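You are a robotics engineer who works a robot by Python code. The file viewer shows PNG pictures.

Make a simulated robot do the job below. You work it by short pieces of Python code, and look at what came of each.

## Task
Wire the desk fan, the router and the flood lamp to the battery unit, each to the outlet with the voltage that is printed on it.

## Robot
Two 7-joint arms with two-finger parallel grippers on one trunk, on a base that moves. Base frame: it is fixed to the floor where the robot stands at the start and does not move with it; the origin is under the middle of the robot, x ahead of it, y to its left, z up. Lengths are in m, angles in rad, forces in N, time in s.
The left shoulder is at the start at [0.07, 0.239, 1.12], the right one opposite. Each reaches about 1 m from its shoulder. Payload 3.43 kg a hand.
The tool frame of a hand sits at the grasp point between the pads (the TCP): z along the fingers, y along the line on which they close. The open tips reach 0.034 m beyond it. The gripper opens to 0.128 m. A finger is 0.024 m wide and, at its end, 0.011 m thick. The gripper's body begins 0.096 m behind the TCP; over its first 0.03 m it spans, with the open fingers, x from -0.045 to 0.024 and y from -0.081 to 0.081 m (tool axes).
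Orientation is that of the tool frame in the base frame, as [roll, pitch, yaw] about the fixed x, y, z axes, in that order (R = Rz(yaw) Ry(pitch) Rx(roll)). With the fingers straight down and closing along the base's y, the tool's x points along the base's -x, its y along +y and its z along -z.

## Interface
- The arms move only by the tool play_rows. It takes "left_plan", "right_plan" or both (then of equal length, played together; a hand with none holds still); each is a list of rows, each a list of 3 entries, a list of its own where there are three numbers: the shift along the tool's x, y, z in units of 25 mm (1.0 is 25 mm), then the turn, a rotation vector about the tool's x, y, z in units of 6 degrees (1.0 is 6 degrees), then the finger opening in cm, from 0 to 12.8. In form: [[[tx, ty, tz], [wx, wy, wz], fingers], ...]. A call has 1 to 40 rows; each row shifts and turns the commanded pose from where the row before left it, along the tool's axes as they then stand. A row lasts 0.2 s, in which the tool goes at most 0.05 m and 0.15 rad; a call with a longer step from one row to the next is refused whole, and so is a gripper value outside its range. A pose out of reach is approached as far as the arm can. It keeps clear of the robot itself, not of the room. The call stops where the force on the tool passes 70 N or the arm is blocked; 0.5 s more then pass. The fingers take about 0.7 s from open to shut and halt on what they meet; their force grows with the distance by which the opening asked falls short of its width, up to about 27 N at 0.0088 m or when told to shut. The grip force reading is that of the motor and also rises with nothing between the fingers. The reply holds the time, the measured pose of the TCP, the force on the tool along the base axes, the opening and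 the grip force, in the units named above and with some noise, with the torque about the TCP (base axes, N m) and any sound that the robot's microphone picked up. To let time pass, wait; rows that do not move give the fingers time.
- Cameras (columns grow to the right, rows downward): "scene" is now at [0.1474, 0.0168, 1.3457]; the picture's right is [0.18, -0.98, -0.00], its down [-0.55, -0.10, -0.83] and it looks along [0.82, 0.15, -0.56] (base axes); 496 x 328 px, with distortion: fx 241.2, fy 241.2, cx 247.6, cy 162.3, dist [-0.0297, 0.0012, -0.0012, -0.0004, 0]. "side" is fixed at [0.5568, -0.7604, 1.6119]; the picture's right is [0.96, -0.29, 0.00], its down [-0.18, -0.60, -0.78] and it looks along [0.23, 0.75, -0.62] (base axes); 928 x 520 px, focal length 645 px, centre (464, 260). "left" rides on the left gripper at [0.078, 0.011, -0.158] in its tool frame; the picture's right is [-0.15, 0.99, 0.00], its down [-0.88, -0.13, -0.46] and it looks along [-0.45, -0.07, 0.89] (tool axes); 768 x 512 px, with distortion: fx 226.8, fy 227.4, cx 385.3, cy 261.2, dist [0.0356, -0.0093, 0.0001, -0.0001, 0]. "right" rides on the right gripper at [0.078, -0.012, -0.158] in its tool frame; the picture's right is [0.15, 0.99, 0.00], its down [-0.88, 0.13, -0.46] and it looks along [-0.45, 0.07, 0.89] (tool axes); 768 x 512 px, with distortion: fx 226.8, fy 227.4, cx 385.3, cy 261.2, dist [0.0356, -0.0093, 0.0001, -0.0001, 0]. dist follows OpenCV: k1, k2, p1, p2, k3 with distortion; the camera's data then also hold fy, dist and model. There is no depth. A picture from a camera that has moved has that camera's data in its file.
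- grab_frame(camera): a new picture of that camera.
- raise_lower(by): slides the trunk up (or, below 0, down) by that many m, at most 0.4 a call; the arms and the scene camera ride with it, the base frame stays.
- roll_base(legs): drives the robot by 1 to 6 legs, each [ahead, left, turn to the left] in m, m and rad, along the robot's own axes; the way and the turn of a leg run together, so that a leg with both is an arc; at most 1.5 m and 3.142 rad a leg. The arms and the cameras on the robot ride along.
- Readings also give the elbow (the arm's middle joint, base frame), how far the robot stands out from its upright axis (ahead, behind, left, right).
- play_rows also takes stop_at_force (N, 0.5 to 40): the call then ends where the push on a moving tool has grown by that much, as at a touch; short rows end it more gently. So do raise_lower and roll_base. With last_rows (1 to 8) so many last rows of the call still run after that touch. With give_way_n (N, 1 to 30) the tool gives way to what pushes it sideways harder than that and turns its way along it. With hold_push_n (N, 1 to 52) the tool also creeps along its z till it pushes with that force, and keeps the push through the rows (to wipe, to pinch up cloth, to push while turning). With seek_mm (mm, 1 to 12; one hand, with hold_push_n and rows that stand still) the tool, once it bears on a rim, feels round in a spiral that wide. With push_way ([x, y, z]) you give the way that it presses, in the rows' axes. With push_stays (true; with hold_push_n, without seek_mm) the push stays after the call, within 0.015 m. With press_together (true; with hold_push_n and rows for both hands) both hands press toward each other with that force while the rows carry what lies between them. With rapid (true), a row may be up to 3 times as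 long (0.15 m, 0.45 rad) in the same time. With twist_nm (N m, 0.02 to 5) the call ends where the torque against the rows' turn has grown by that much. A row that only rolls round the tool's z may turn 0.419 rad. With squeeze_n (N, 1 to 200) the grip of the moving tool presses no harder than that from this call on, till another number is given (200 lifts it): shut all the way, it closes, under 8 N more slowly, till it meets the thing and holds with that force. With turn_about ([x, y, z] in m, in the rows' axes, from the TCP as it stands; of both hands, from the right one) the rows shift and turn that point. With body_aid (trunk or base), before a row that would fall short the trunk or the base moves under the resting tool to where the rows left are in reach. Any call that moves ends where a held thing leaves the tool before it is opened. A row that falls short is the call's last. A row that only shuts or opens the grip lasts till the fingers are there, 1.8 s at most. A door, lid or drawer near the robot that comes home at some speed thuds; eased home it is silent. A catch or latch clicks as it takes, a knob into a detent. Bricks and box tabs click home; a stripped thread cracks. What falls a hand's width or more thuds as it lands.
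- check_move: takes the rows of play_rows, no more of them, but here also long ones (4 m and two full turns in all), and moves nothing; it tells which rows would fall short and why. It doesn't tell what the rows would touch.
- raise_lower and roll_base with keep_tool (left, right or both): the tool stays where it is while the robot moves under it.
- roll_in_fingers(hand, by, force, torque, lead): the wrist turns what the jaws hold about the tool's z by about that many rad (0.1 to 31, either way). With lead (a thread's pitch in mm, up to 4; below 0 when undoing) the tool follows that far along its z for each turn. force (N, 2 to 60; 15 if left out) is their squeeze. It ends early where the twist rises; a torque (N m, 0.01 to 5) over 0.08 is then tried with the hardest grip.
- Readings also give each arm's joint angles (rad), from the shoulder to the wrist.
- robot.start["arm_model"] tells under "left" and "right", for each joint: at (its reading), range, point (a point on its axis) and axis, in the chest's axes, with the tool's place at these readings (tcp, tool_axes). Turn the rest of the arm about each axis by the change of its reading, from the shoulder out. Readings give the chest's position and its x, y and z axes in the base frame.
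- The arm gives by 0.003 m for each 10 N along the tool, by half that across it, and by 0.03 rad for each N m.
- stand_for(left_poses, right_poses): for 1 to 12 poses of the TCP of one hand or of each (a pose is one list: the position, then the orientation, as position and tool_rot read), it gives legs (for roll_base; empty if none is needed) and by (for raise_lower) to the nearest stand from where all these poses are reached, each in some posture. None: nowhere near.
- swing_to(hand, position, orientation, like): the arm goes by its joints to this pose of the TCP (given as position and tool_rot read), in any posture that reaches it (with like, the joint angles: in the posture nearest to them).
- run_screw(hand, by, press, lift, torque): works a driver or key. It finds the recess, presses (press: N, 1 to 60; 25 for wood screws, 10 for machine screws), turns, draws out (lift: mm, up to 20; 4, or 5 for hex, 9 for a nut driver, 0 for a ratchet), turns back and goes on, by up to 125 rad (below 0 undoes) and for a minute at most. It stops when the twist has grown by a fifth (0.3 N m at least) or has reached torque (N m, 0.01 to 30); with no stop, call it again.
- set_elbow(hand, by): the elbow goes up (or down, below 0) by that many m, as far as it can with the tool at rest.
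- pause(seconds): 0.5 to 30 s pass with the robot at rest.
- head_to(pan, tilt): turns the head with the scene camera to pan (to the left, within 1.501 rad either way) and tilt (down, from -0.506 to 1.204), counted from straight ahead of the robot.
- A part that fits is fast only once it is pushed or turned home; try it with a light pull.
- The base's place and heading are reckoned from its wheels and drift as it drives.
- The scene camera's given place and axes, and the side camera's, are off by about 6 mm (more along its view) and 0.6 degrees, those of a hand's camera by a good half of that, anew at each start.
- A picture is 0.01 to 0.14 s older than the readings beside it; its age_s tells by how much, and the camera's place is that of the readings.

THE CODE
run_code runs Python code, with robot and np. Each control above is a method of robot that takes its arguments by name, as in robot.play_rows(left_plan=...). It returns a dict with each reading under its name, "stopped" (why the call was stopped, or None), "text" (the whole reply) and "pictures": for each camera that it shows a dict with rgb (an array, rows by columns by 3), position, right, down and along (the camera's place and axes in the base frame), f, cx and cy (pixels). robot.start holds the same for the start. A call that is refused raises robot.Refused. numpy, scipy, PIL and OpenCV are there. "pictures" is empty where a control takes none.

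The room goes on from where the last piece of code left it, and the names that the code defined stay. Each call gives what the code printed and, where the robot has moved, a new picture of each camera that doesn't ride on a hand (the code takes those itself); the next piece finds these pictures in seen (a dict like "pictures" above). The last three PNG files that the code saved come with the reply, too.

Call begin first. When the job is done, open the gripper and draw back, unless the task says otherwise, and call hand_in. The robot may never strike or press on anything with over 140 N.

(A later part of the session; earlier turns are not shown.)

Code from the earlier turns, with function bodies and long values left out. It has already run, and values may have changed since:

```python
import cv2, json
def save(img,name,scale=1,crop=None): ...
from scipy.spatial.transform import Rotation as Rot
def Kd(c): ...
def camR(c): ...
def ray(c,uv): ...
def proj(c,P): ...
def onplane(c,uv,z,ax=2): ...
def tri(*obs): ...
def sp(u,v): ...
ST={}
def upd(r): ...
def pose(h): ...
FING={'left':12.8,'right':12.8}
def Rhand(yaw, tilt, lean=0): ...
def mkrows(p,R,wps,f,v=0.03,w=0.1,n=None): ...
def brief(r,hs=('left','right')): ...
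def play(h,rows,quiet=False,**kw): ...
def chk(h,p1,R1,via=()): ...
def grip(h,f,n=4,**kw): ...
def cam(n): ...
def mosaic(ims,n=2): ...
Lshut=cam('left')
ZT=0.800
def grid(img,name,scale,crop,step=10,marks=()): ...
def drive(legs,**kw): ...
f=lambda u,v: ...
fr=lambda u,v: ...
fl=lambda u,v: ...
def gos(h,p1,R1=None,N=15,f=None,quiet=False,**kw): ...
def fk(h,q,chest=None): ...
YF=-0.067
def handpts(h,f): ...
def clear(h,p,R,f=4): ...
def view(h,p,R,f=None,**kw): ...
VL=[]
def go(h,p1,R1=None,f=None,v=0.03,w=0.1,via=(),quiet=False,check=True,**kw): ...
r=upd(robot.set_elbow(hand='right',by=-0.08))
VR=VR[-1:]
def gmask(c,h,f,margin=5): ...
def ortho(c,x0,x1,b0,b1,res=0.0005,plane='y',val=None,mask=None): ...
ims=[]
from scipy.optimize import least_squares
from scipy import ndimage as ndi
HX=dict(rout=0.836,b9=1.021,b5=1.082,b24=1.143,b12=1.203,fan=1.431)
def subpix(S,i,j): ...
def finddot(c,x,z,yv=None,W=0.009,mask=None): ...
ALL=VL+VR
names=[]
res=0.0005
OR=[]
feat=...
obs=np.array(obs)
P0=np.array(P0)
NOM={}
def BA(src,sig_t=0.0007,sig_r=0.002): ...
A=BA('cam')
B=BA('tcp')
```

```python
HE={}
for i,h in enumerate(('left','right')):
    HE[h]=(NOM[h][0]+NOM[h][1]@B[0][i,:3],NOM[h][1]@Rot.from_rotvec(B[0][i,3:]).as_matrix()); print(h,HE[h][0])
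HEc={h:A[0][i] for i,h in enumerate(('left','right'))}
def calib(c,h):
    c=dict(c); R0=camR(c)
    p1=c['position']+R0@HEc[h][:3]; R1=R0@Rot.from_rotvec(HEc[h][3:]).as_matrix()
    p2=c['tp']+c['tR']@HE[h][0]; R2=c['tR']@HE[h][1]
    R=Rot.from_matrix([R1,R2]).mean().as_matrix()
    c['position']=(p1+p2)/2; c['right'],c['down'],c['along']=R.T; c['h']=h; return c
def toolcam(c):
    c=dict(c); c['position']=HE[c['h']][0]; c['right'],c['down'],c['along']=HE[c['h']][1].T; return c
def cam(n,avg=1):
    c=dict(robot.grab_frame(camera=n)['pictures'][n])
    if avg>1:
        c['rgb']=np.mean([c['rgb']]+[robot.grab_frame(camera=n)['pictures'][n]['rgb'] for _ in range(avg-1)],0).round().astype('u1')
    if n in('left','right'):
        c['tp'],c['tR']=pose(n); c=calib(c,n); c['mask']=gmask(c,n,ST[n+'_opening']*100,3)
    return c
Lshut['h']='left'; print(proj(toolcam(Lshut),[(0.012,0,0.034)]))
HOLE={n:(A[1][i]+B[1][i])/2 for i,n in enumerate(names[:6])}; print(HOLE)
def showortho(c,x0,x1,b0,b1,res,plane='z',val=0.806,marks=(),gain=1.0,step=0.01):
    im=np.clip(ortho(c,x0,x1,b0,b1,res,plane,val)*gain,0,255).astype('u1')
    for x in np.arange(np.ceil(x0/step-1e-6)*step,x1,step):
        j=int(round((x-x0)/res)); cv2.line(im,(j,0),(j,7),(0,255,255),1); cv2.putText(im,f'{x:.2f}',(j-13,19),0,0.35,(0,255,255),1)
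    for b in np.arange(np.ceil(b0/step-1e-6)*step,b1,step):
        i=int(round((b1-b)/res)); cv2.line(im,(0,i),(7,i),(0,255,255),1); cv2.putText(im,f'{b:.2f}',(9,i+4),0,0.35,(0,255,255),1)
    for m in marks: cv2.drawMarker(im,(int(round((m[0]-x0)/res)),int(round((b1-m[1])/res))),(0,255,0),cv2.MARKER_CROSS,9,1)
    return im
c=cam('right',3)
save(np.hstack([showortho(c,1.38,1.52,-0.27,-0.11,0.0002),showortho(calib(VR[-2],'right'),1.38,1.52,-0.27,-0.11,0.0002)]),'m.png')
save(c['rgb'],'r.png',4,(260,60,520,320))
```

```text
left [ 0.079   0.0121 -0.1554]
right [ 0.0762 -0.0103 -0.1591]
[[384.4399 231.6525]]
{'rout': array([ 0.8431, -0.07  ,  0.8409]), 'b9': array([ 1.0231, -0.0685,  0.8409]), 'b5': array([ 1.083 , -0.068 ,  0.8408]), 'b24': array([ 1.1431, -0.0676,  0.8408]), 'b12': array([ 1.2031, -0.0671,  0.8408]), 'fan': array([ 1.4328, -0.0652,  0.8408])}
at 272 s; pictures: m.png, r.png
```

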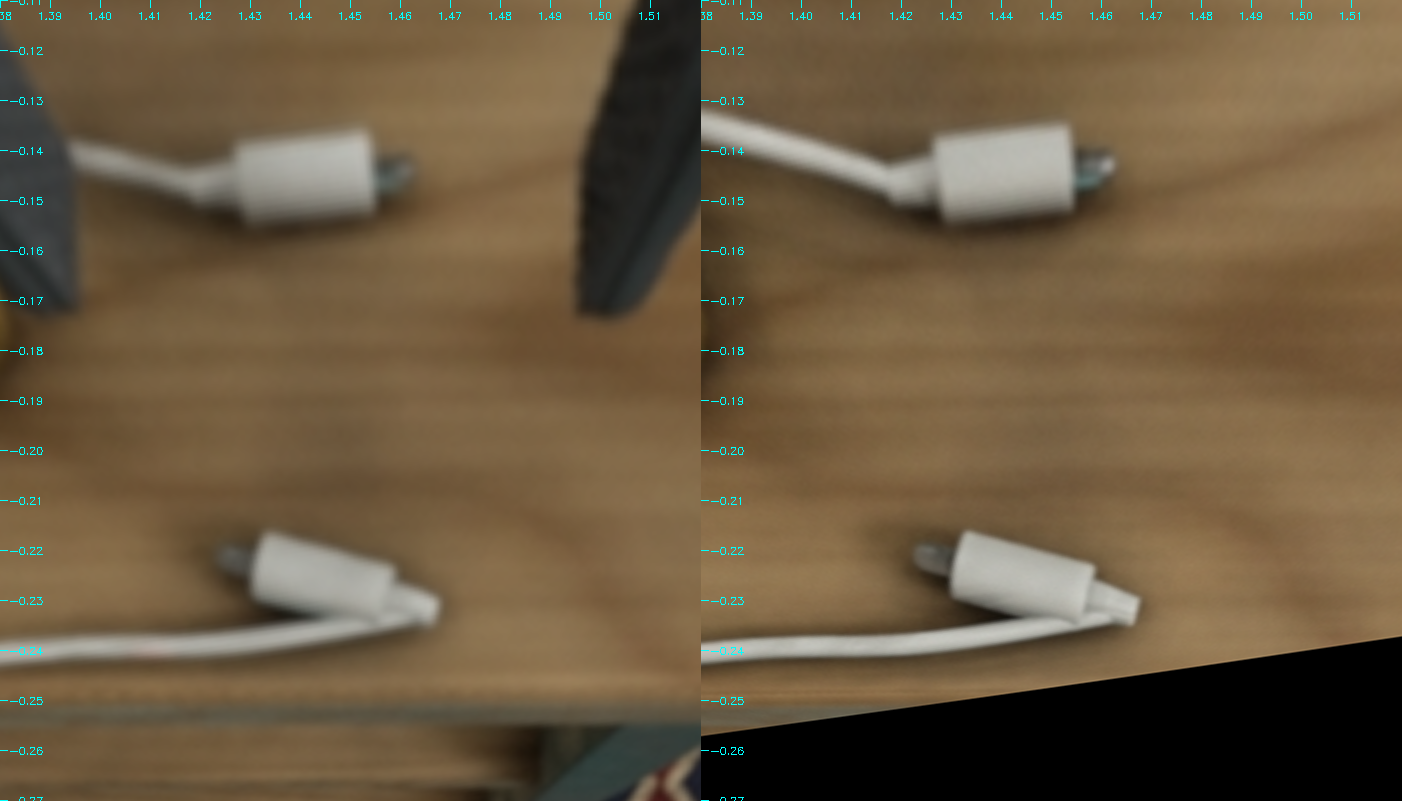

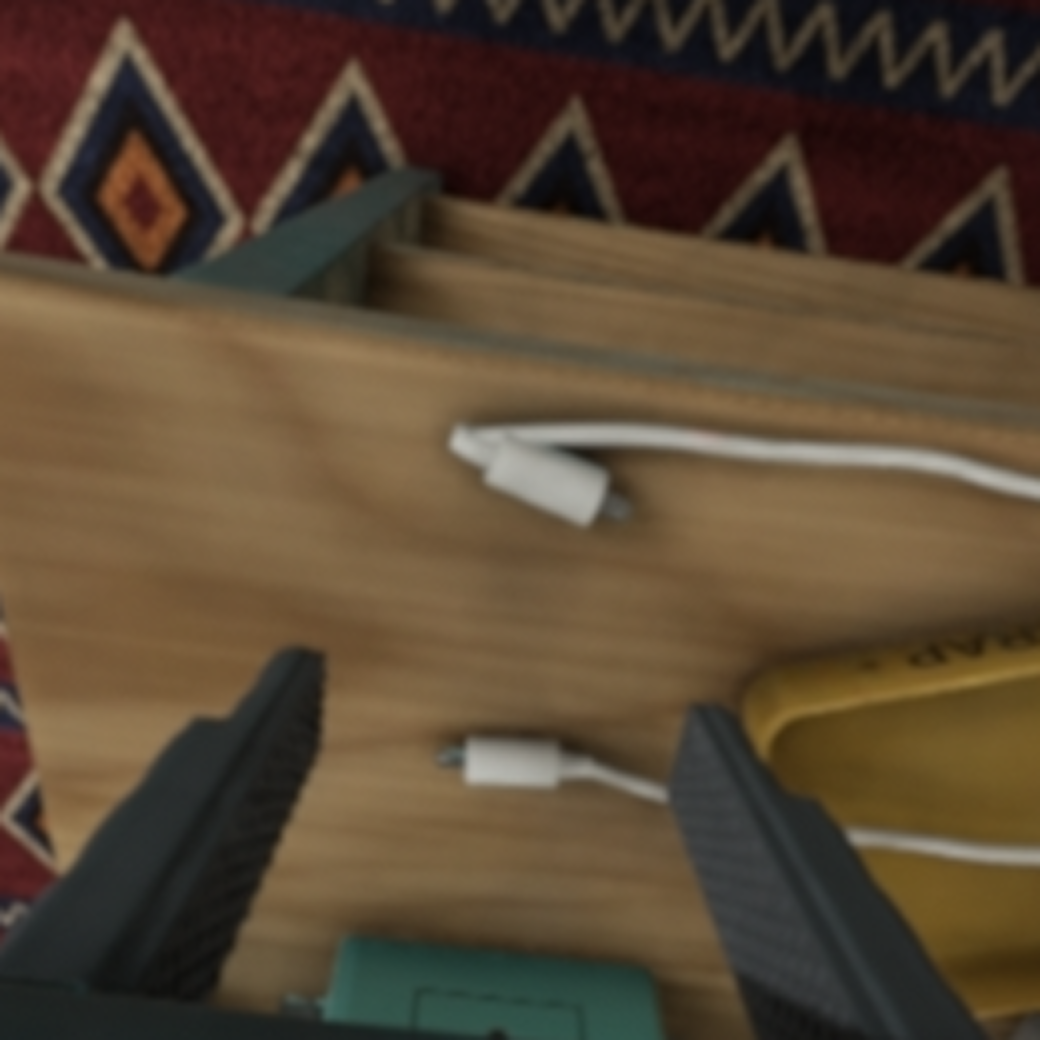

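```python
def settle(h=None,t=0.5):
    return upd(robot.pause(seconds=t))
def fine(h,p,R,f=None,tol=0.0007,it=3,**kw):
    go(h,p,R,f=f,quiet=True,**kw); settle()
    for i in range(it):
        pe,Re=pose(h)
        if np.linalg.norm(pe-p)<tol and Rot.from_matrix(Re.T@R).magnitude()<0.008: break
        go(h,p,R,quiet=True,check=False); settle()
    pe,Re=pose(h); print(h,'err mm',(pe-p)*1000,'deg',np.degrees(Rot.from_matrix(Re@R.T).as_rotvec()).round(2),'elb',ST[h+'_elbow'],'q',ST[h+'_joint angles'])
RP=0.0062
Rg=Rhand(4,0,10); ax=np.array([1.441,-0.1452,ZT+RP])
pg=ax-(0.034-0.0024)*Rg[:,2]
print(clear('right',pg,Rg,2.2))
go('right',[1.441,-0.19,0.89],Rg,f=2.2)
fine('right',pg-0.022*Rg[:,2],Rg)
c=cam('right',3)
save(showortho(c,1.38,1.52,-0.22,-0.08,0.0002,marks=[ax]),'m.png')
save(cam('scene')['rgb'],'c.png',3,(130,40,400,240))
```

```text
{'fing_y': np.float64(0.0543), 'fing_z': np.float64(0.0), 'body_y': np.float64(0.0105), 'body_z': np.float64(0.1174)}
t=275.9 stop=None
 right: p=[ 1.4418 -0.1898  0.8909] rot=[ 2.962  0.003 -3.067] F=[0.1, 0.2, -0.2] T=[0.01, 0.01, -0.01] op=0.0215 g=0.0 elb=[1.7754, -0.2454, 1.1808] q=[1.367, 0.367, -1.763, 1.909, -2.009, 1.381, -0.035]
  ** right joints allow a turn about the tool's z of: [3.491, -3.316]
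right err mm [ 0.9507 -0.2151  2.8143] deg [-0.38 -0.31  0.22] elb [1.7656, -0.2445, 1.1674] q [1.333, 0.344, -1.77, 1.761, -2.005, 1.321, -0.143]
at 280 s; pictures: scene, side, m.png, c.png
```

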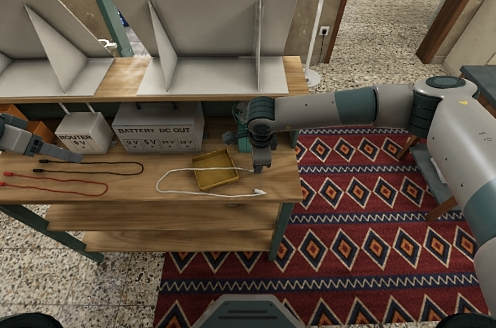

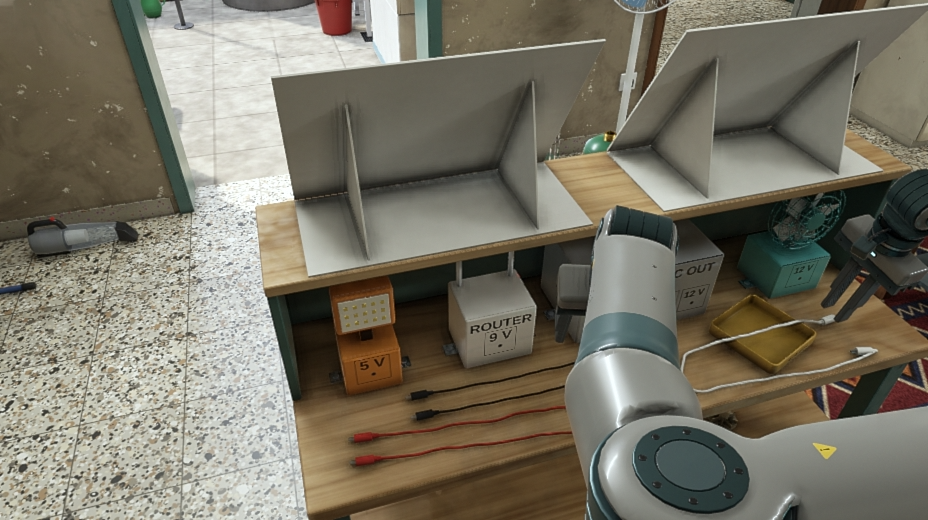

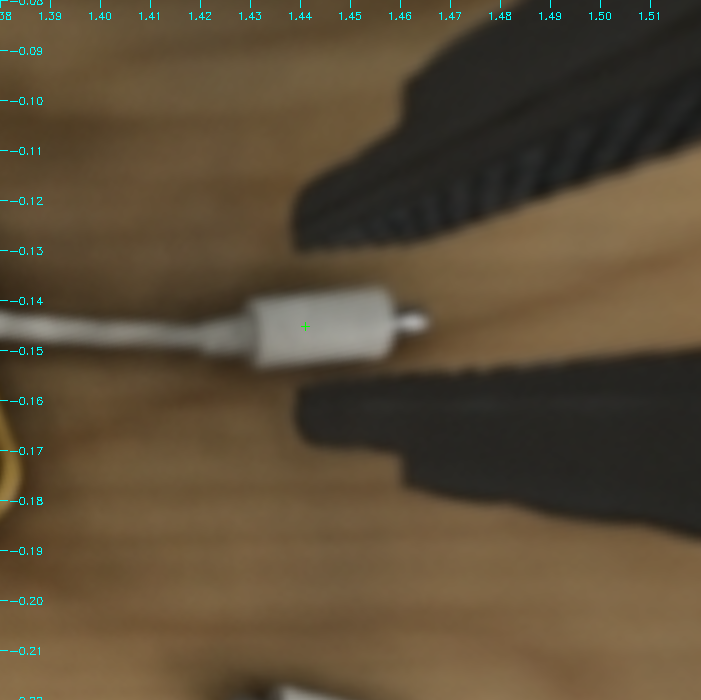

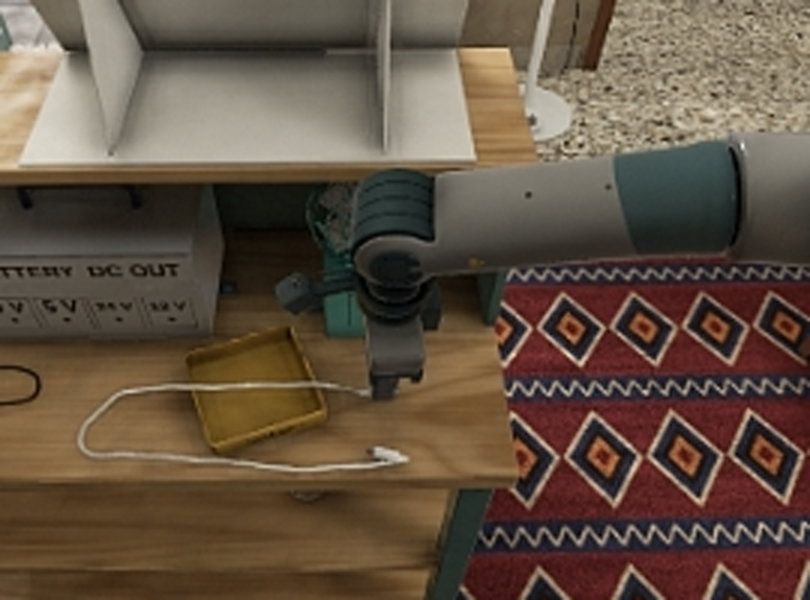

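```python
def step(h,d,rv=(0,0,0),n=1,still=0,quiet=True,**kw):
    p,R=pose(h); d=np.array(d,float); rv=np.array(rv,float)
    rows=mkrows(p,R,[(p+d,Rot.from_rotvec(rv).as_matrix()@R)],FING[h],n=n)+[[[0,0,0],[0,0,0],FING[h]]]*still
    return play(h,rows,quiet,**kw)
def rd(tag):
    c=robot.grab_frame(camera='right')['pictures']['right']; print(tag,ST['time_s'],ST['right_position'],ST['right_tool_rot'],c['position'],ST['chest position'])
for i in range(3): settle(); rd('rest')
for d in ([0,0,0.001],[0,0,0.001],[0,0,-0.001],[0,0,-0.001],[0,0,-0.001],[0.001,0,0],[0.001,0,0],[-0.001,0,0],[-0.001,0,0],[0,-0.001,0],[0,0.001,0]):
    step('right',d); rd(str(d)); settle(); rd('   then')
```

```text
rest 280.8 [1.4425, -0.1547, 0.8619] [2.974, 0.004, -3.068] [ 1.3663 -0.199   1.0141] [1.4076, -0.7318, 1.2734]
rest 281.3 [1.4425, -0.1547, 0.8619] [2.974, 0.004, -3.068] [ 1.3663 -0.1991  1.0141] [1.4076, -0.7318, 1.2734]
rest 281.8 [1.4425, -0.1547, 0.8619] [2.974, 0.004, -3.068] [ 1.3663 -0.1991  1.0141] [1.4076, -0.7318, 1.2734]
[0, 0, 0.001] 282.1 [1.4425, -0.1547, 0.8619] [2.974, 0.004, -3.068] [ 1.3663 -0.1991  1.0141] [1.4076, -0.7318, 1.2734]
   then 282.6 [1.4425, -0.1547, 0.8619] [2.974, 0.004, -3.068] [ 1.3663 -0.199   1.0141] [1.4076, -0.7318, 1.2734]
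[0, 0, 0.001] 283.3 [1.4425, -0.1539, 0.8629] [2.974, 0.004, -3.068] [ 1.3668 -0.1984  1.0161] [1.4076, -0.7318, 1.2734]
   then 283.8 [1.4424, -0.1539, 0.8631] [2.974, 0.004, -3.068] [ 1.3666 -0.1984  1.0162] [1.4076, -0.7318, 1.2734]
[0, 0, -0.001] 284.4 [1.4419, -0.1561, 0.8614] [2.972, 0.004, -3.068] [ 1.3684 -0.199   1.0139] [1.4076, -0.7318, 1.2734]
   then 284.9 [1.4415, -0.1564, 0.8613] [2.974, 0.005, -3.068] [ 1.3679 -0.1993  1.0138] [1.4076, -0.7318, 1.2734]
[0, 0, -0.001] 285.7 [1.443, -0.1543, 0.8608] [2.974, 0.004, -3.068] [ 1.3673 -0.1986  1.0124] [1.4076, -0.7318, 1.2734]
   then 286.2 [1.4428, -0.1544, 0.8608] [2.974, 0.004, -3.068] [ 1.3671 -0.1987  1.0125] [1.4076, -0.7318, 1.2734]
[0, 0, -0.001] 286.8 [1.4414, -0.1558, 0.8595] [2.974, 0.005, -3.068] [ 1.3678 -0.1982  1.0124] [1.4076, -0.7318, 1.2734]
   then 287.3 [1.4414, -0.1559, 0.8594] [2.974, 0.004, -3.068] [ 1.3679 -0.1983  1.0123] [1.4076, -0.7318, 1.2734]
[0.001, 0, 0] 287.6 [1.4416, -0.156, 0.8594] [2.974, 0.004, -3.068] [ 1.3681 -0.1984  1.0123] [1.4076, -0.7318, 1.2734]
   then 288.1 [1.4436, -0.1557, 0.8599] [2.974, 0.004, -3.068] [ 1.3679 -0.1988  1.0111] [1.4076, -0.7318, 1.2734]
[0.001, 0, 0] 288.7 [1.4446, -0.155, 0.8582] [2.974, 0.004, -3.068] [ 1.3689 -0.1982  1.0116] [1.4076, -0.7318, 1.2734]
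   then 289.2 [1.4448, -0.1549, 0.8582] [2.974, 0.004, -3.068] [ 1.3691 -0.1982  1.0116] [1.4076, -0.7318, 1.2734]
[-0.001, 0, 0] 289.8 [1.4439, -0.1541, 0.8599] [2.974, 0.005, -3.068] [ 1.3668 -0.1997  1.0129] [1.4076, -0.7318, 1.2734]
   then 290.3 [1.4439, -0.1541, 0.8599] [2.974, 0.004, -3.068] [ 1.3667 -0.1997  1.0128] [1.4076, -0.7318, 1.2734]
[-0.001, 0, 0] 290.8 [1.4425, -0.156, 0.8587] [2.974, 0.005, -3.068] [ 1.367  -0.1991  1.0132] [1.4076, -0.7318, 1.2734]
   then 291.3 [1.4424, -0.1561, 0.8589] [2.974, 0.004, -3.068] [ 1.3669 -0.1991  1.0133] [1.4076, -0.7318, 1.2734]
[0, -0.001, 0] 291.5 [1.4423, -0.1561, 0.8589] [2.974, 0.004, -3.068] [ 1.3668 -0.1992  1.0133] [1.4076, -0.7318, 1.2734]
   then 292.0 [1.442, -0.1565, 0.8588] [2.974, 0.004, -3.068] [ 1.3663 -0.2007  1.0126] [1.4076, -0.7318, 1.2734]
[0, 0.001, 0] 292.6 [1.442, -0.1561, 0.8585] [2.974, 0.004, -3.068] [ 1.3671 -0.199   1.0125] [1.4076, -0.7318, 1.2734]
   then 293.1 [1.4423, -0.1543, 0.8601] [2.974, 0.004, -3.068] [ 1.367  -0.199   1.0125] [1.4076, -0.7318, 1.2734]
at 293 s; pictures: scene, side
```

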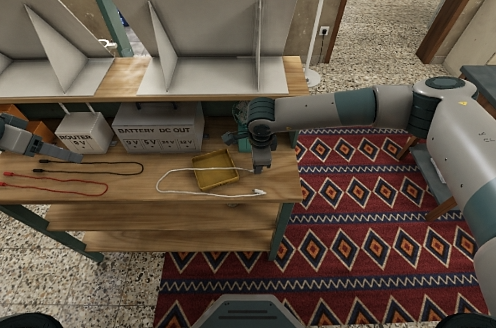

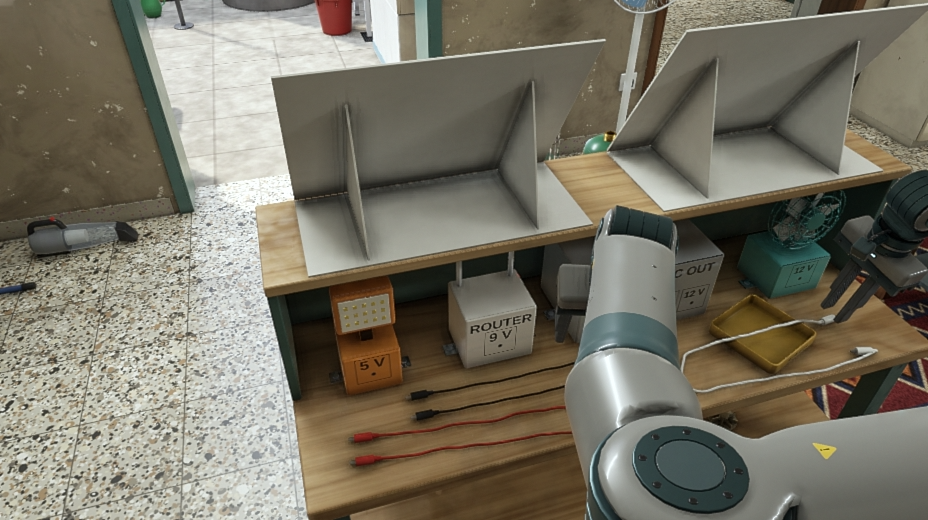

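```python
def meas(h):
    p=np.array(ST[h+'_position'],float);R=Rot.from_euler('xyz',ST[h+'_tool_rot']).as_matrix()
    c=robot.grab_frame(camera=h)['pictures'][h]; R0=camR(c)
    pc=c['position']+R0@HEc[h][:3]; Rc=R0@Rot.from_rotvec(HEc[h][3:]).as_matrix()
    Rt=Rot.from_matrix([R,Rc@HE[h][1].T]).mean().as_matrix()
    return (p+pc-Rt@HE[h][0])/2,Rt
EST={h:meas(h) for h in('left','right')}
def pose(h): return EST[h][0].copy(),EST[h][1].copy()
def fuse(h,p,R,k):
    pm,Rm=meas(h); e=pm-p; w=Rot.from_matrix(Rm@R.T).as_rotvec()
    if np.linalg.norm(e)>0.004 or np.linalg.norm(w)>0.03: k=1
    EST[h]=(p+k*e,Rot.from_rotvec(min(1,k*1.3)*w).as_matrix()@R); return e,w
def mv(h,p1,R1=None,f=None,v=0.03,w=0.1,via=(),quiet=True,check=True,rest=True,**kw):
    p,R=pose(h); p1=np.array(p1,float)
    if R1 is None: R1=R
    if f is not None: FING[h]=f
    wps=list(via)+[(p1,R1)]; dist=np.linalg.norm(p1-p)+0.2*Rot.from_matrix(R.T@R1).magnitude()
    if check and dist>0.02:
        t=robot.check_move(**{h+'_plan':mkrows(p,R,wps,FING[h],0.04,0.14)[:40]})['text']
        if 'every row is in reach' not in t: raise RuntimeError(t)
    r=play(h,mkrows(p,R,wps,FING[h],v,w),quiet,**kw)
    bad='out of reach' in r['text']
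    if rest: settle()
    if r['stopped'] or bad: EST[h]=meas(h)
    else:
        e,w_=fuse(h,p1,R1,0.5 if dist>0.05 else 0.3 if dist>0.004 else 0.1)
        if np.linalg.norm(e)>0.003: print('  dev mm',e*1000)
    if bad: brief(r,(h,)); raise RuntimeError('fell short')
    if r['stopped'] and 'stop_at_force' not in kw: raise RuntimeError(r['stopped'])
    return r
def rel(h,d,**kw): return mv(h,pose(h)[0]+np.array(d),**kw)
def cam(n,avg=1):
    c=dict(robot.grab_frame(camera=n)['pictures'][n])
    if avg>1: c['rgb']=np.mean([c['rgb']]+[robot.grab_frame(camera=n)['pictures'][n]['rgb'] for _ in range(avg-1)],0).round().astype('u1')
    if n in('left','right'):
        c['tp'],c['tR']=pose(n); c['h']=n; c['position']=c['tp']+c['tR']@HE[n][0]; c['right'],c['down'],c['along']=(c['tR']@HE[n][1]).T
        c['mask']=gmask(c,n,ST[n+'_opening']*100,3)
    return c
def stat(h):
    p,R=pose(h); print(h,'est',p,'F',ST[h+'_ft_force'],'T',ST[h+'_ft_torque'],'op',ST[h+'_opening'],'g',ST[h+'_grasp_force'],'elb',ST[h+'_elbow'],'q',ST[h+'_joint angles'])
ax=np.array([1.4425,-0.1453,ZT+RP]); pg=ax-(0.034-0.0024)*Rg[:,2]
mv('right',pg-0.008*Rg[:,2],Rg,v=0.006)
c=cam('right',2); i1=showortho(c,1.40,1.49,-0.19,-0.10,0.0002,marks=[ax])
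mv('right',pg+0.004*Rg[:,2],Rg,v=0.001,stop_at_force=3); stat('right'); print(pg)
c=cam('right',2); i2=showortho(c,1.40,1.49,-0.19,-0.10,0.0002,marks=[ax])
grip('right',0,n=5)
c=cam('right',2); i3=showortho(c,1.40,1.49,-0.19,-0.10,0.0002,marks=[ax])
save(np.hstack([i1,i2,i3]),'m.png')
```

```text
t=297.5 stop=stopped in row 13 (right hand): the force on the tool changed by as much as was asked; the commanded pose now lies on the row's line, as far along as the tool got
 right: p=[ 1.4428 -0.1497  0.8379] rot=[ 2.969 -0.003 -3.079] F=[-0.7, -0.9, 0.1] T=[0.0, 0.0, 0.0] op=0.0215 g=0.4 elb=[1.7658, -0.245, 1.1532] q=[1.297, 0.342, -1.78, 1.717, -2.039, 1.286, -0.157]
  ** right joints allow a turn about the tool's z of: [3.84, -3.142] | stopped in row 13 (right hand): the force on the tool changed by as much as was asked; the commanded pose now lies on the row's line, as far along as the tool got
right est [ 1.4439 -0.1509  0.8362] F [0.6, -0.3, 0.4] T [-0.02, -0.01, -0.01] op 0.0215 g 0.0 elb [1.7673, -0.2466, 1.1522] q [1.297, 0.34, -1.78, 1.719, -2.042, 1.288, -0.154]
[ 1.4429 -0.1508  0.8373]
t=299.4 stop=None
 right: p=[ 1.4431 -0.1497  0.8375] rot=[ 2.967 -0.002 -3.075] F=[0.7, -1.1, -0.5] T=[0.0, 0.01, 0.01] op=0.0117 g=26.8 elb=[1.7654, -0.2487, 1.1498] q=[1.295, 0.339, -1.78, 1.721, -2.044, 1.288, -0.15]
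  ** right joints allow a turn about the tool's z of: [3.84, -3.142]
at 299 s; pictures: scene, side, m.png
```

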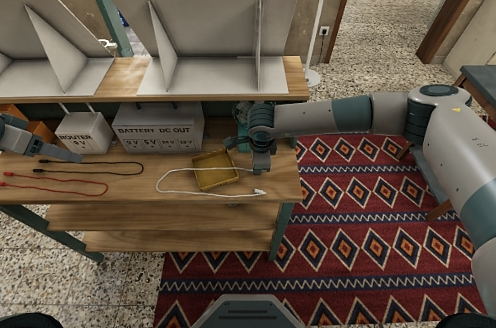

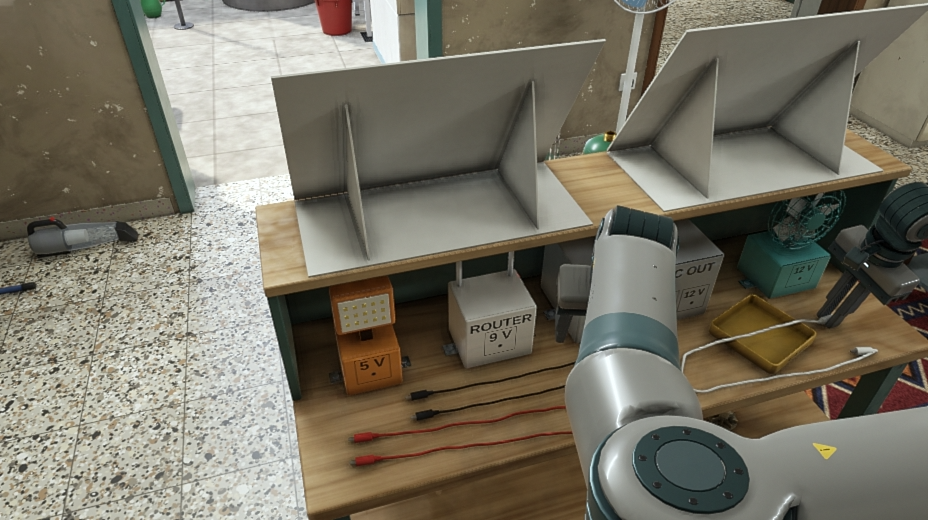

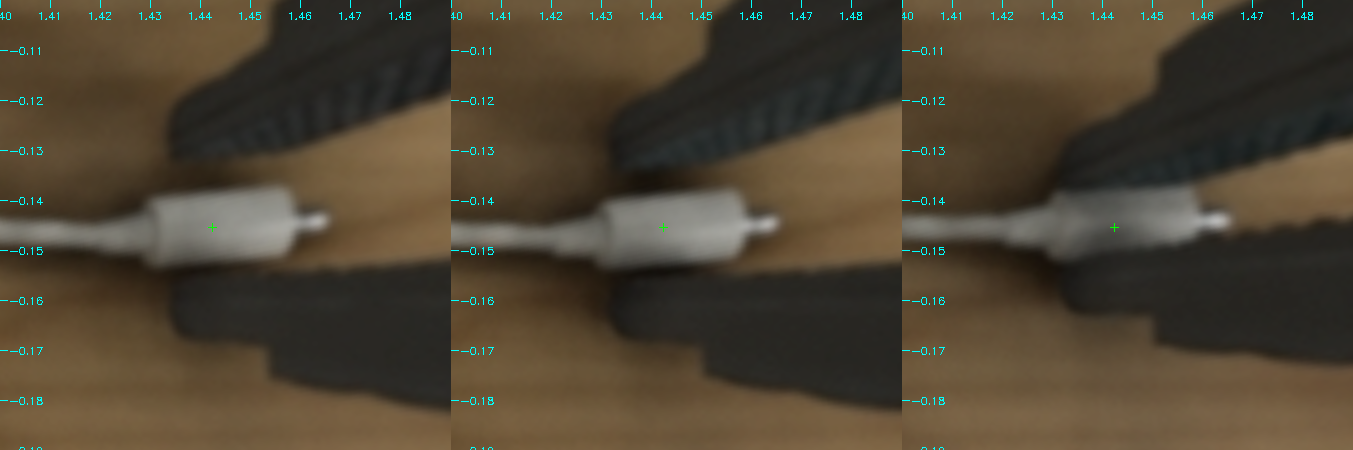

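```python
p,R=pose('right'); loc=R.T@(ax-p)
def at(axp,R,loc): return np.array(axp)-R@loc
R2=Rhand(90,0,10); R45=Rhand(45,0,10)
wp=[(at([1.4425,-0.15,ZT+RP+0.008],Rg,loc),Rg),(at([1.44,-0.17,ZT+RP+0.008],R45,loc),R45)]
tgt=at([1.435,-0.16,ZT+RP+0.005],R2,loc)
print([clear('right',a,b,1.3) for a,b in wp+[(tgt,R2)]])
mv('right',tgt,R2,via=wp,v=0.008,w=0.07)
rel('right',[0,0,-0.008],v=0.001,stop_at_force=3)
grip('right',2.2,n=4)
p,R=pose('right'); mv('right',p-0.03*R[:,2],v=0.008)
mv('right',[1.435,-0.185,0.875],Rhand(90,25))
c=cam('right',3)
save(showortho(c,1.36,1.52,-0.26,-0.10,0.0002),'m.png'); stat('right')
```

```text
[{'fing_y': np.float64(0.0637), 'fing_z': np.float64(0.0077), 'body_y': np.float64(0.0154), 'body_z': np.float64(0.1244)}, {'fing_y': np.float64(0.0808), 'fing_z': np.float64(0.0077), 'body_y': np.float64(0.0221), 'body_z': np.float64(0.1244)}, {'fing_y': np.float64(0.08), 'fing_z': np.float64(0.0047), 'body_y': np.float64(0.029), 'body_z': np.float64(0.1214)}]
t=307.8 stop=stopped in row 9 (right hand): the force on the tool changed by as much as was asked; the commanded pose now lies on the row's line, as far along as the tool got
 right: p=[ 1.4407 -0.1591  0.8365] rot=[ 2.967  0.001 -1.573] F=[-0.4, -0.1, 1.6] T=[-0.02, 0.02, -0.01] op=0.0117 g=26.6 elb=[1.7793, -0.2417, 1.1907] q=[1.4, 0.372, -1.908, 1.662, -1.721, 1.025, -1.812]
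  ** right joints allow a turn about the tool's z of: [4.887, -1.222] | stopped in row 9 (right hand): the force on the tool changed by as much as was asked; the commanded pose now lies on the row's line, as far along as the tool got
t=309.4 stop=None
 right: p=[ 1.4403 -0.1593  0.8366] rot=[ 2.968 -0.004 -1.564] F=[0.1, 0.0, 0.5] T=[-0.03, 0.0, 0.04] op=0.0215 g=0.1 elb=[1.781, -0.2414, 1.1892] q=[1.4, 0.37, -1.906, 1.656, -1.71, 1.028, -1.829]
  ** right joints allow a turn about the tool's z of: [4.887, -1.222]
right est [ 1.4349 -0.1855  0.8749] F [0.3, -1.1, -0.8] T [-0.02, 0.02, 0.05] op 0.0215 g 0.1 elb [1.7446, -0.2296, 1.2162] q [1.471, 0.284, -2.016, 2.011, -2.302, 1.318, -1.211]
at 313 s; pictures: scene, side, m.png
```

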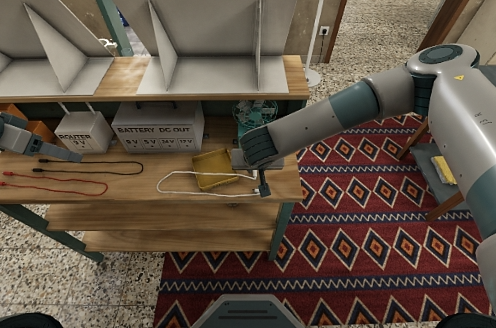

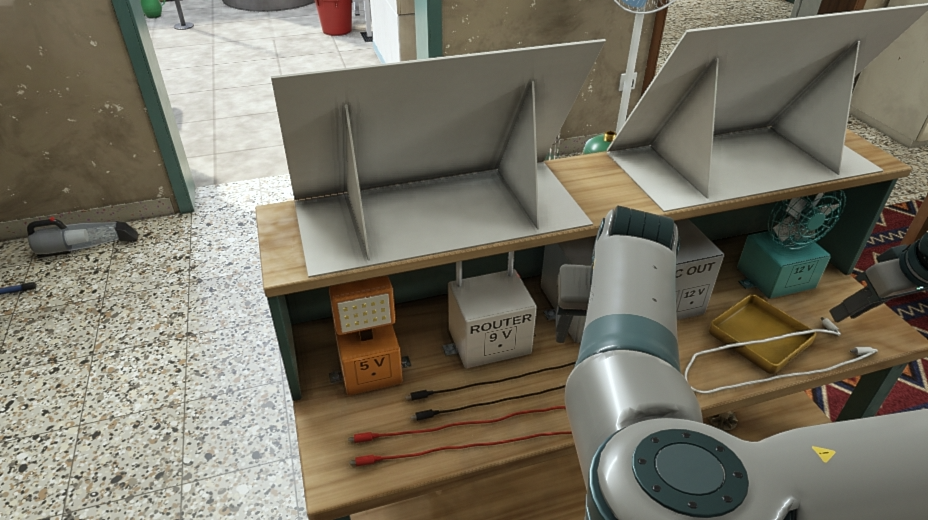

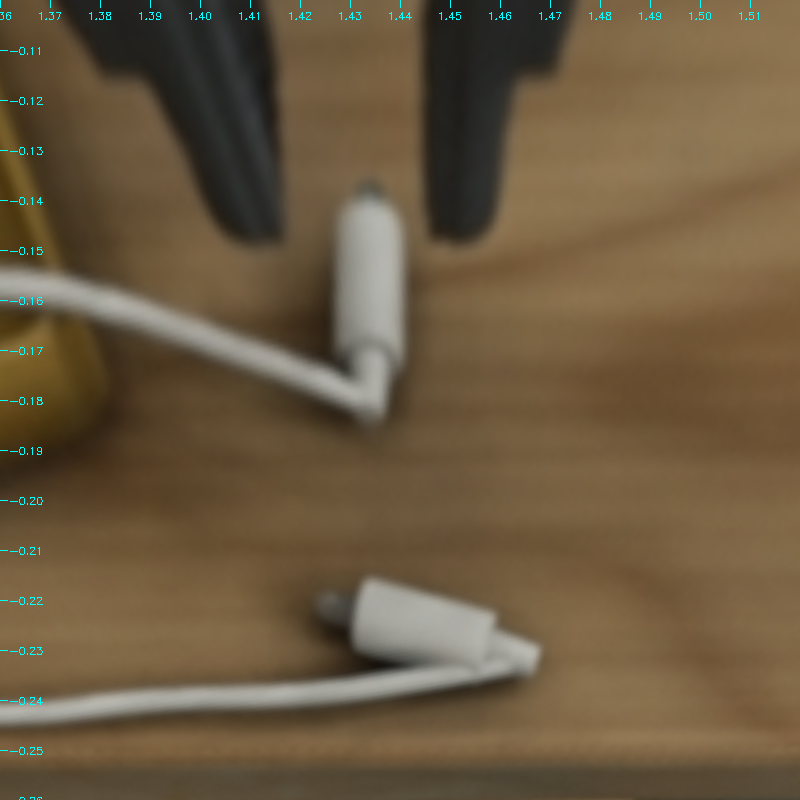

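```python
TAU=25
def grip_pose(sh,yaw,tau=TAU,gap=0.0028):
    R=Rhand(yaw,tau); d=np.array([np.cos(np.radians(yaw)),np.sin(np.radians(yaw)),0])
    corner=np.array([sh[0],sh[1],ZT])-d*(gap+0.024*np.cos(np.radians(tau)))
    return corner-R@np.array([0.012,0,0.034]),R
print(clear('left',np.array([1.24,-0.18,0.90]),Rhand(20,35),12.8))
mv('left',[1.24,-0.18,0.90],Rhand(20,35),f=12.8,via=[([1.05,-0.22,0.97],Rhand(45,30))]); stat('left')
pg,Rg=grip_pose((1.434,-0.146),90)
mv('right',pg-0.018*Rg[:,2],Rg,v=0.01)
c=cam('right',2); i1=showortho(c,1.39,1.48,-0.20,-0.11,0.0002,marks=[(1.434,-0.146)])
mv('right',pg+0.004*Rg[:,2],Rg,v=0.001,stop_at_force=3); stat('right'); print(pg)
c=cam('right',2); i2=showortho(c,1.39,1.48,-0.20,-0.11,0.0002,marks=[(1.434,-0.146)])
save(np.hstack([i1,i2]),'m.png')
cl=cam('left',3); grid(cl['rgb'],'l.png',5,(290,170,490,340))
```

```text
{'fing_y': np.float64(0.0325), 'fing_z': np.float64(0.0653), 'body_y': np.float64(0.0357), 'body_z': np.float64(0.1527)}
left est [ 1.2403 -0.181   0.8995] F [0.6, -0.1, -0.7] T [0.01, 0.0, 0.02] op 0.1281 g 0.0 elb [0.8384, -0.3821, 1.1816] q [1.269, 0.962, -1.712, 2.012, 1.347, -0.698, -0.162]
t=323.4 stop=stopped in row 21 (right hand): the force on the tool changed by as much as was asked; the commanded pose now lies on the row's line, as far along as the tool got
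 right: p=[ 1.4344 -0.1727  0.837 ] rot=[ 3.138  0.433 -1.577] F=[-0.4, 0.4, 0.2] T=[0.0, -0.02, 0.0] op=0.0217 g=0.0 elb=[1.742, -0.2323, 1.1876] q=[1.41, 0.272, -2.04, 1.92, -2.349, 1.262, -1.229]
  ** right joints allow a turn about the tool's z of: [5.061, -2.269] | stopped in row 21 (right hand): the force on the tool changed by as much as was asked; the commanded pose now lies on the row's line, as far along as the tool got
right est [ 1.4345 -0.1735  0.8367] F [0.1, 0.0, 0.4] T [0.03, -0.02, 0.02] op 0.0218 g 0.0 elb [1.742, -0.2323, 1.1876] q [1.41, 0.272, -2.04, 1.922, -2.351, 1.264, -1.227]
[ 1.434  -0.174   0.8359]
at 324 s; pictures: scene, side, m.png, l.png
```

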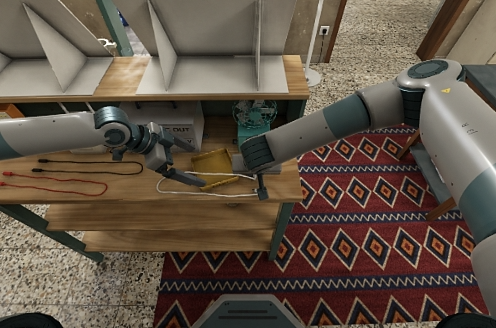

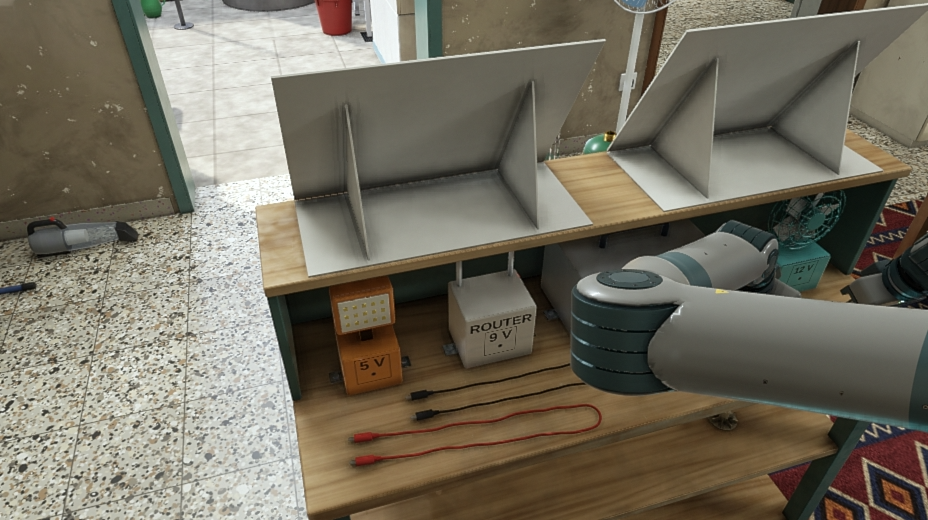

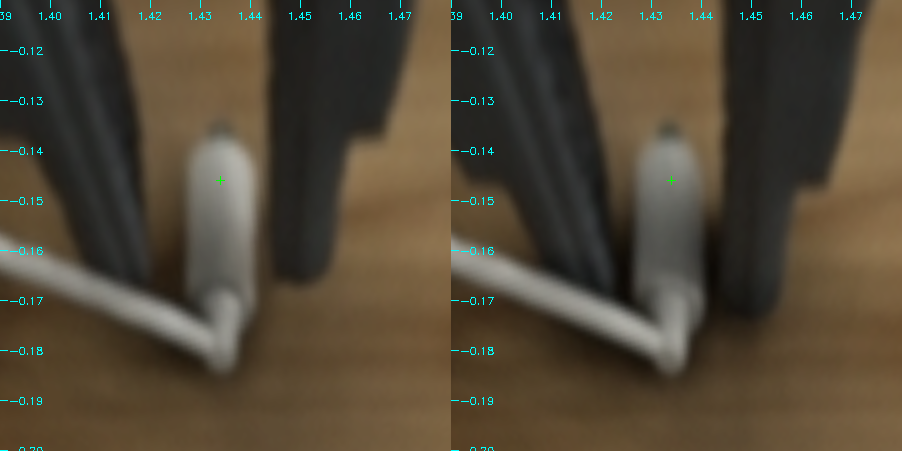

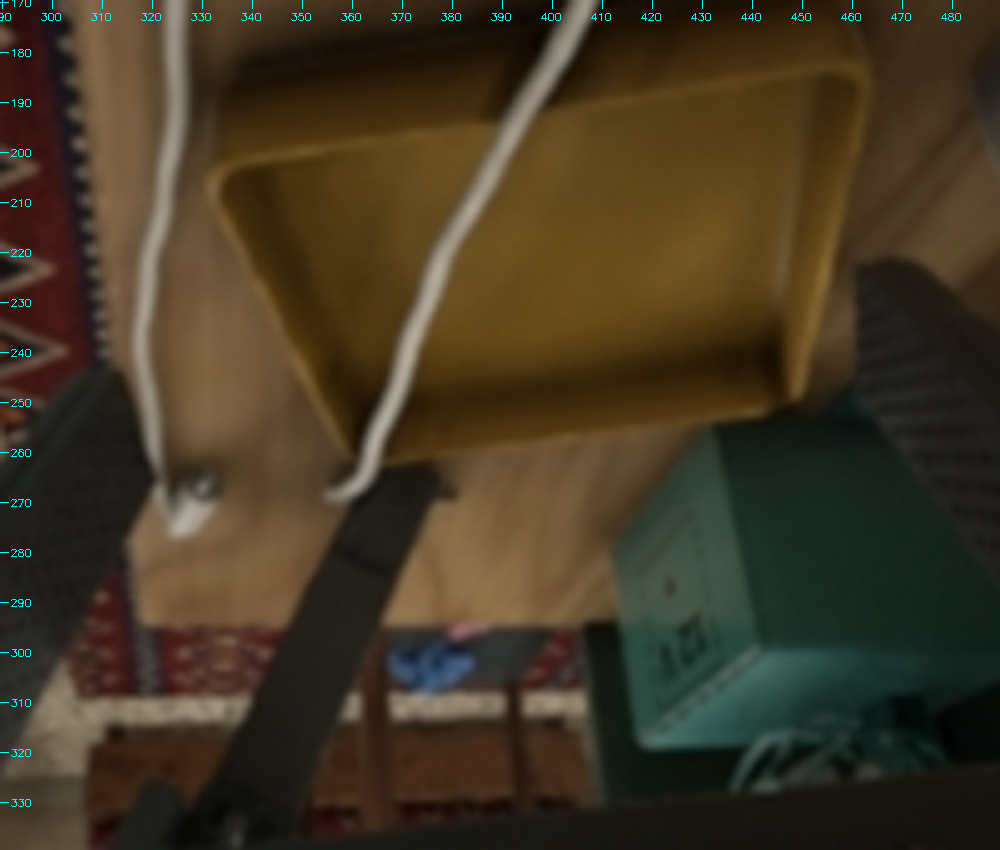

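```python
grip('right',0,n=5)
c0=cam('right',3); G0=pose('right')
rel('right',[0,0,0.035],v=0.008); stat('right')
c1=cam('right',3); cl=cam('left',3)
save(np.hstack([grid(c0['rgb'],None,10,(355,215,415,285),5),grid(c1['rgb'],None,10,(355,215,415,285),5)]),'m.png')
grid(cl['rgb'],'l.png',10,(330,245,430,325))
```

```text
t=325.4 stop=None
 right: p=[ 1.4342 -0.1731  0.8366] rot=[ 3.138  0.435 -1.577] F=[0.0, -0.3, -0.2] T=[0.02, 0.04, 0.01] op=0.0114 g=27.1 elb=[1.7383, -0.2329, 1.1865] q=[1.41, 0.271, -2.04, 1.922, -2.353, 1.265, -1.225]
  ** right joints allow a turn about the tool's z of: [5.061, -2.269]
right est [ 1.4345 -0.1733  0.8716] F [-0.3, 0.5, -0.1] T [-0.03, 0.02, 0.01] op 0.0114 g 27.1 elb [1.7441, -0.2294, 1.212] q [1.464, 0.284, -2.007, 1.972, -2.293, 1.297, -1.236]
at 327 s; pictures: scene, side, m.png, l.png
```

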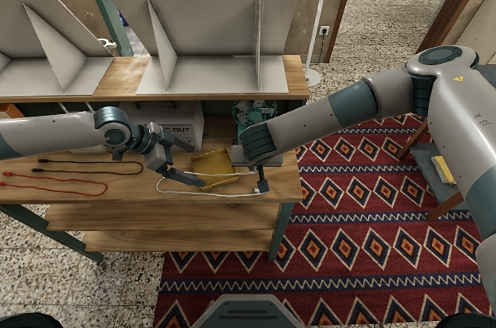

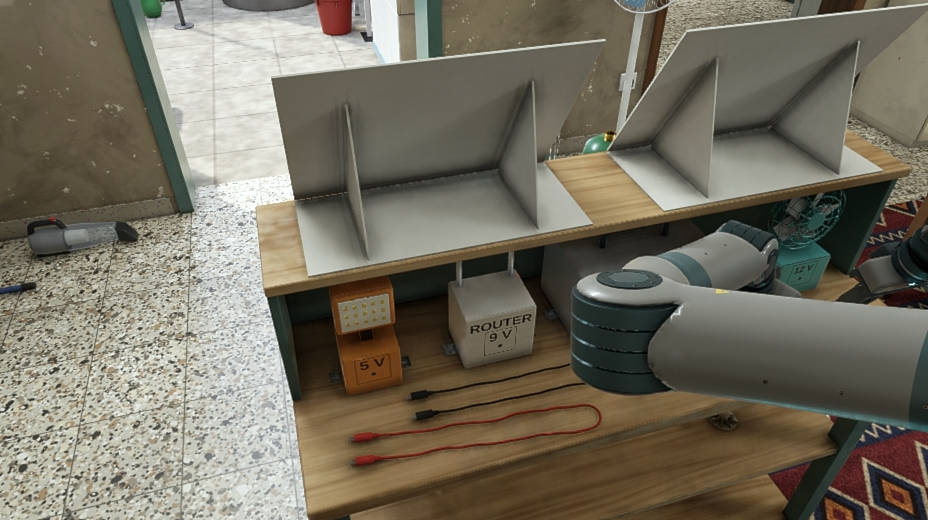

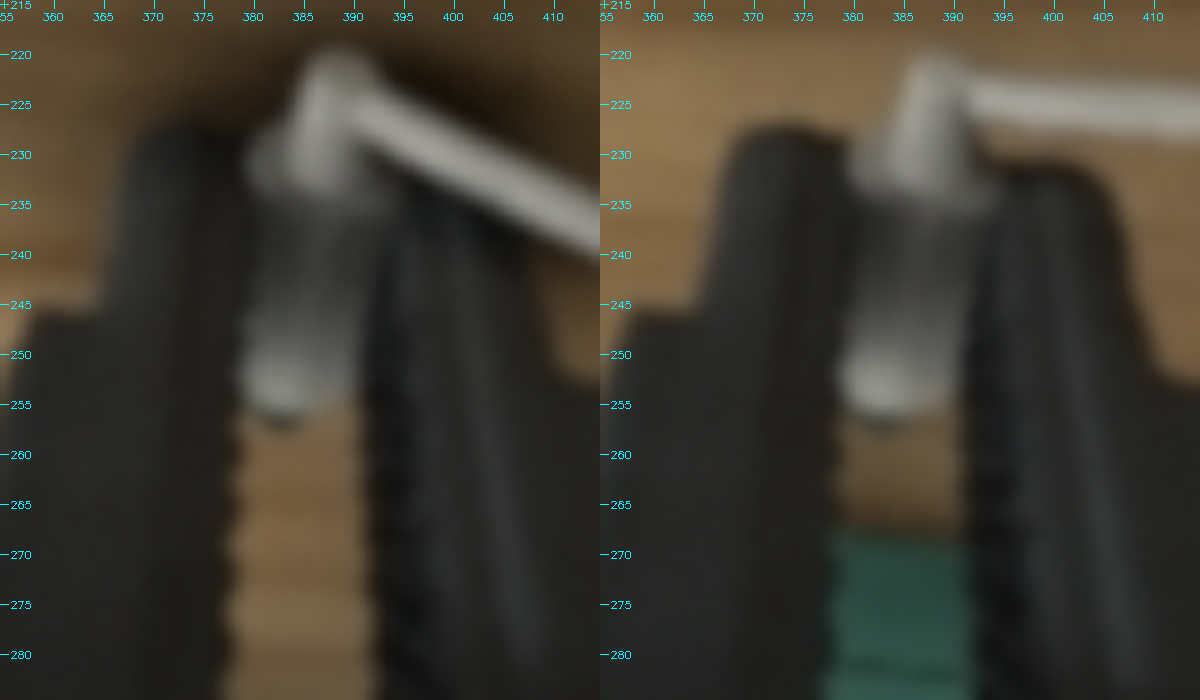

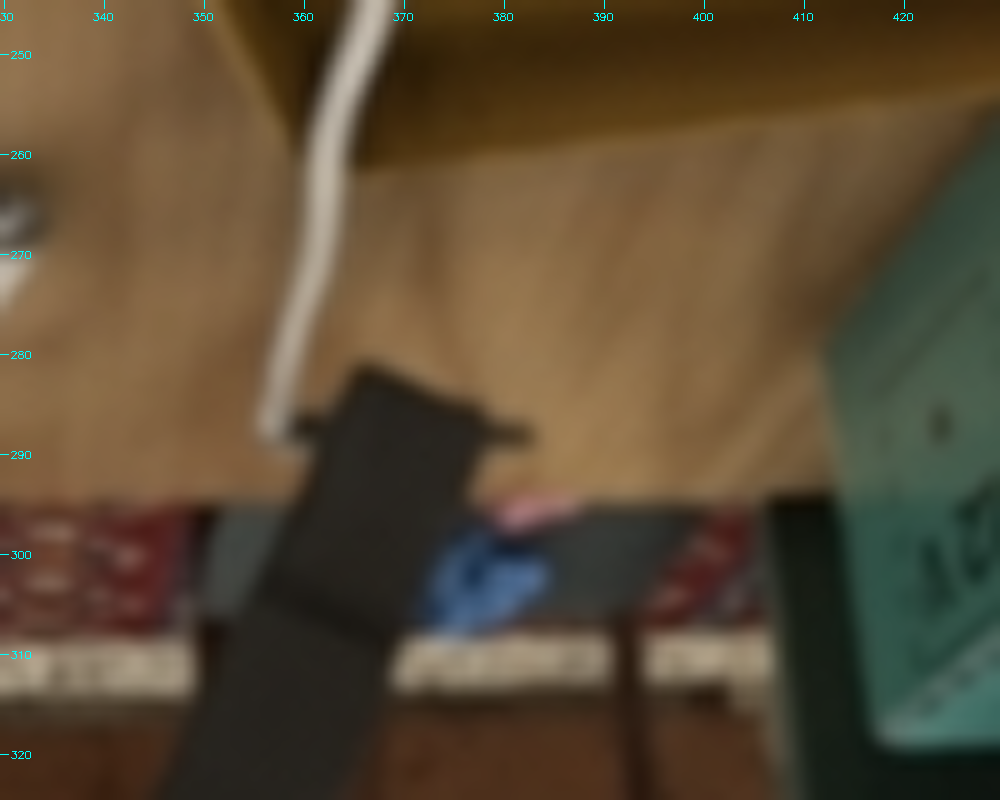

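```python
print('tip',tri((cl,(383,288.2)),(c1,(382.6,256.0))))
tip_loc=G0[1].T@(np.array([G0[0][0],-0.1375,0.8067])-G0[0]); tip_loc[1]=0; print(tip_loc)
Ri=Rhand(90.4,TAU)
def tipnow(h): p,R=pose(h); return p+R@tip_loc
H=HOLE['fan']
mv('right',H+[0,-0.006,0]-Ri@tip_loc,Ri,v=0.008); stat('right')
c1=cam('right',4); cl=cam('left',4)
T=tipnow('right')
save(np.hstack([grid(c1['rgb'],None,12,(360,225,410,285),5,marks=proj(c1,[T,H])),grid(cl['rgb'],None,12,(385,260,445,320),5,marks=proj(cl,[T,H]))]),'m.png')
```

```text
tip (array([ 1.4335, -0.1377,  0.8432]), [0.0007470954239186478, 0.0007470954239185453])
[-0.02    0.      0.0423]
right est [ 1.4325 -0.1069  0.8704] F [-0.1, -0.7, -0.7] T [0.0, 0.0, -0.01] op 0.0114 g 27.1 elb [1.739, -0.229, 1.2126] q [1.475, 0.272, -1.991, 1.775, -2.222, 1.185, -1.407]
at 330 s; pictures: scene, side, m.png
```

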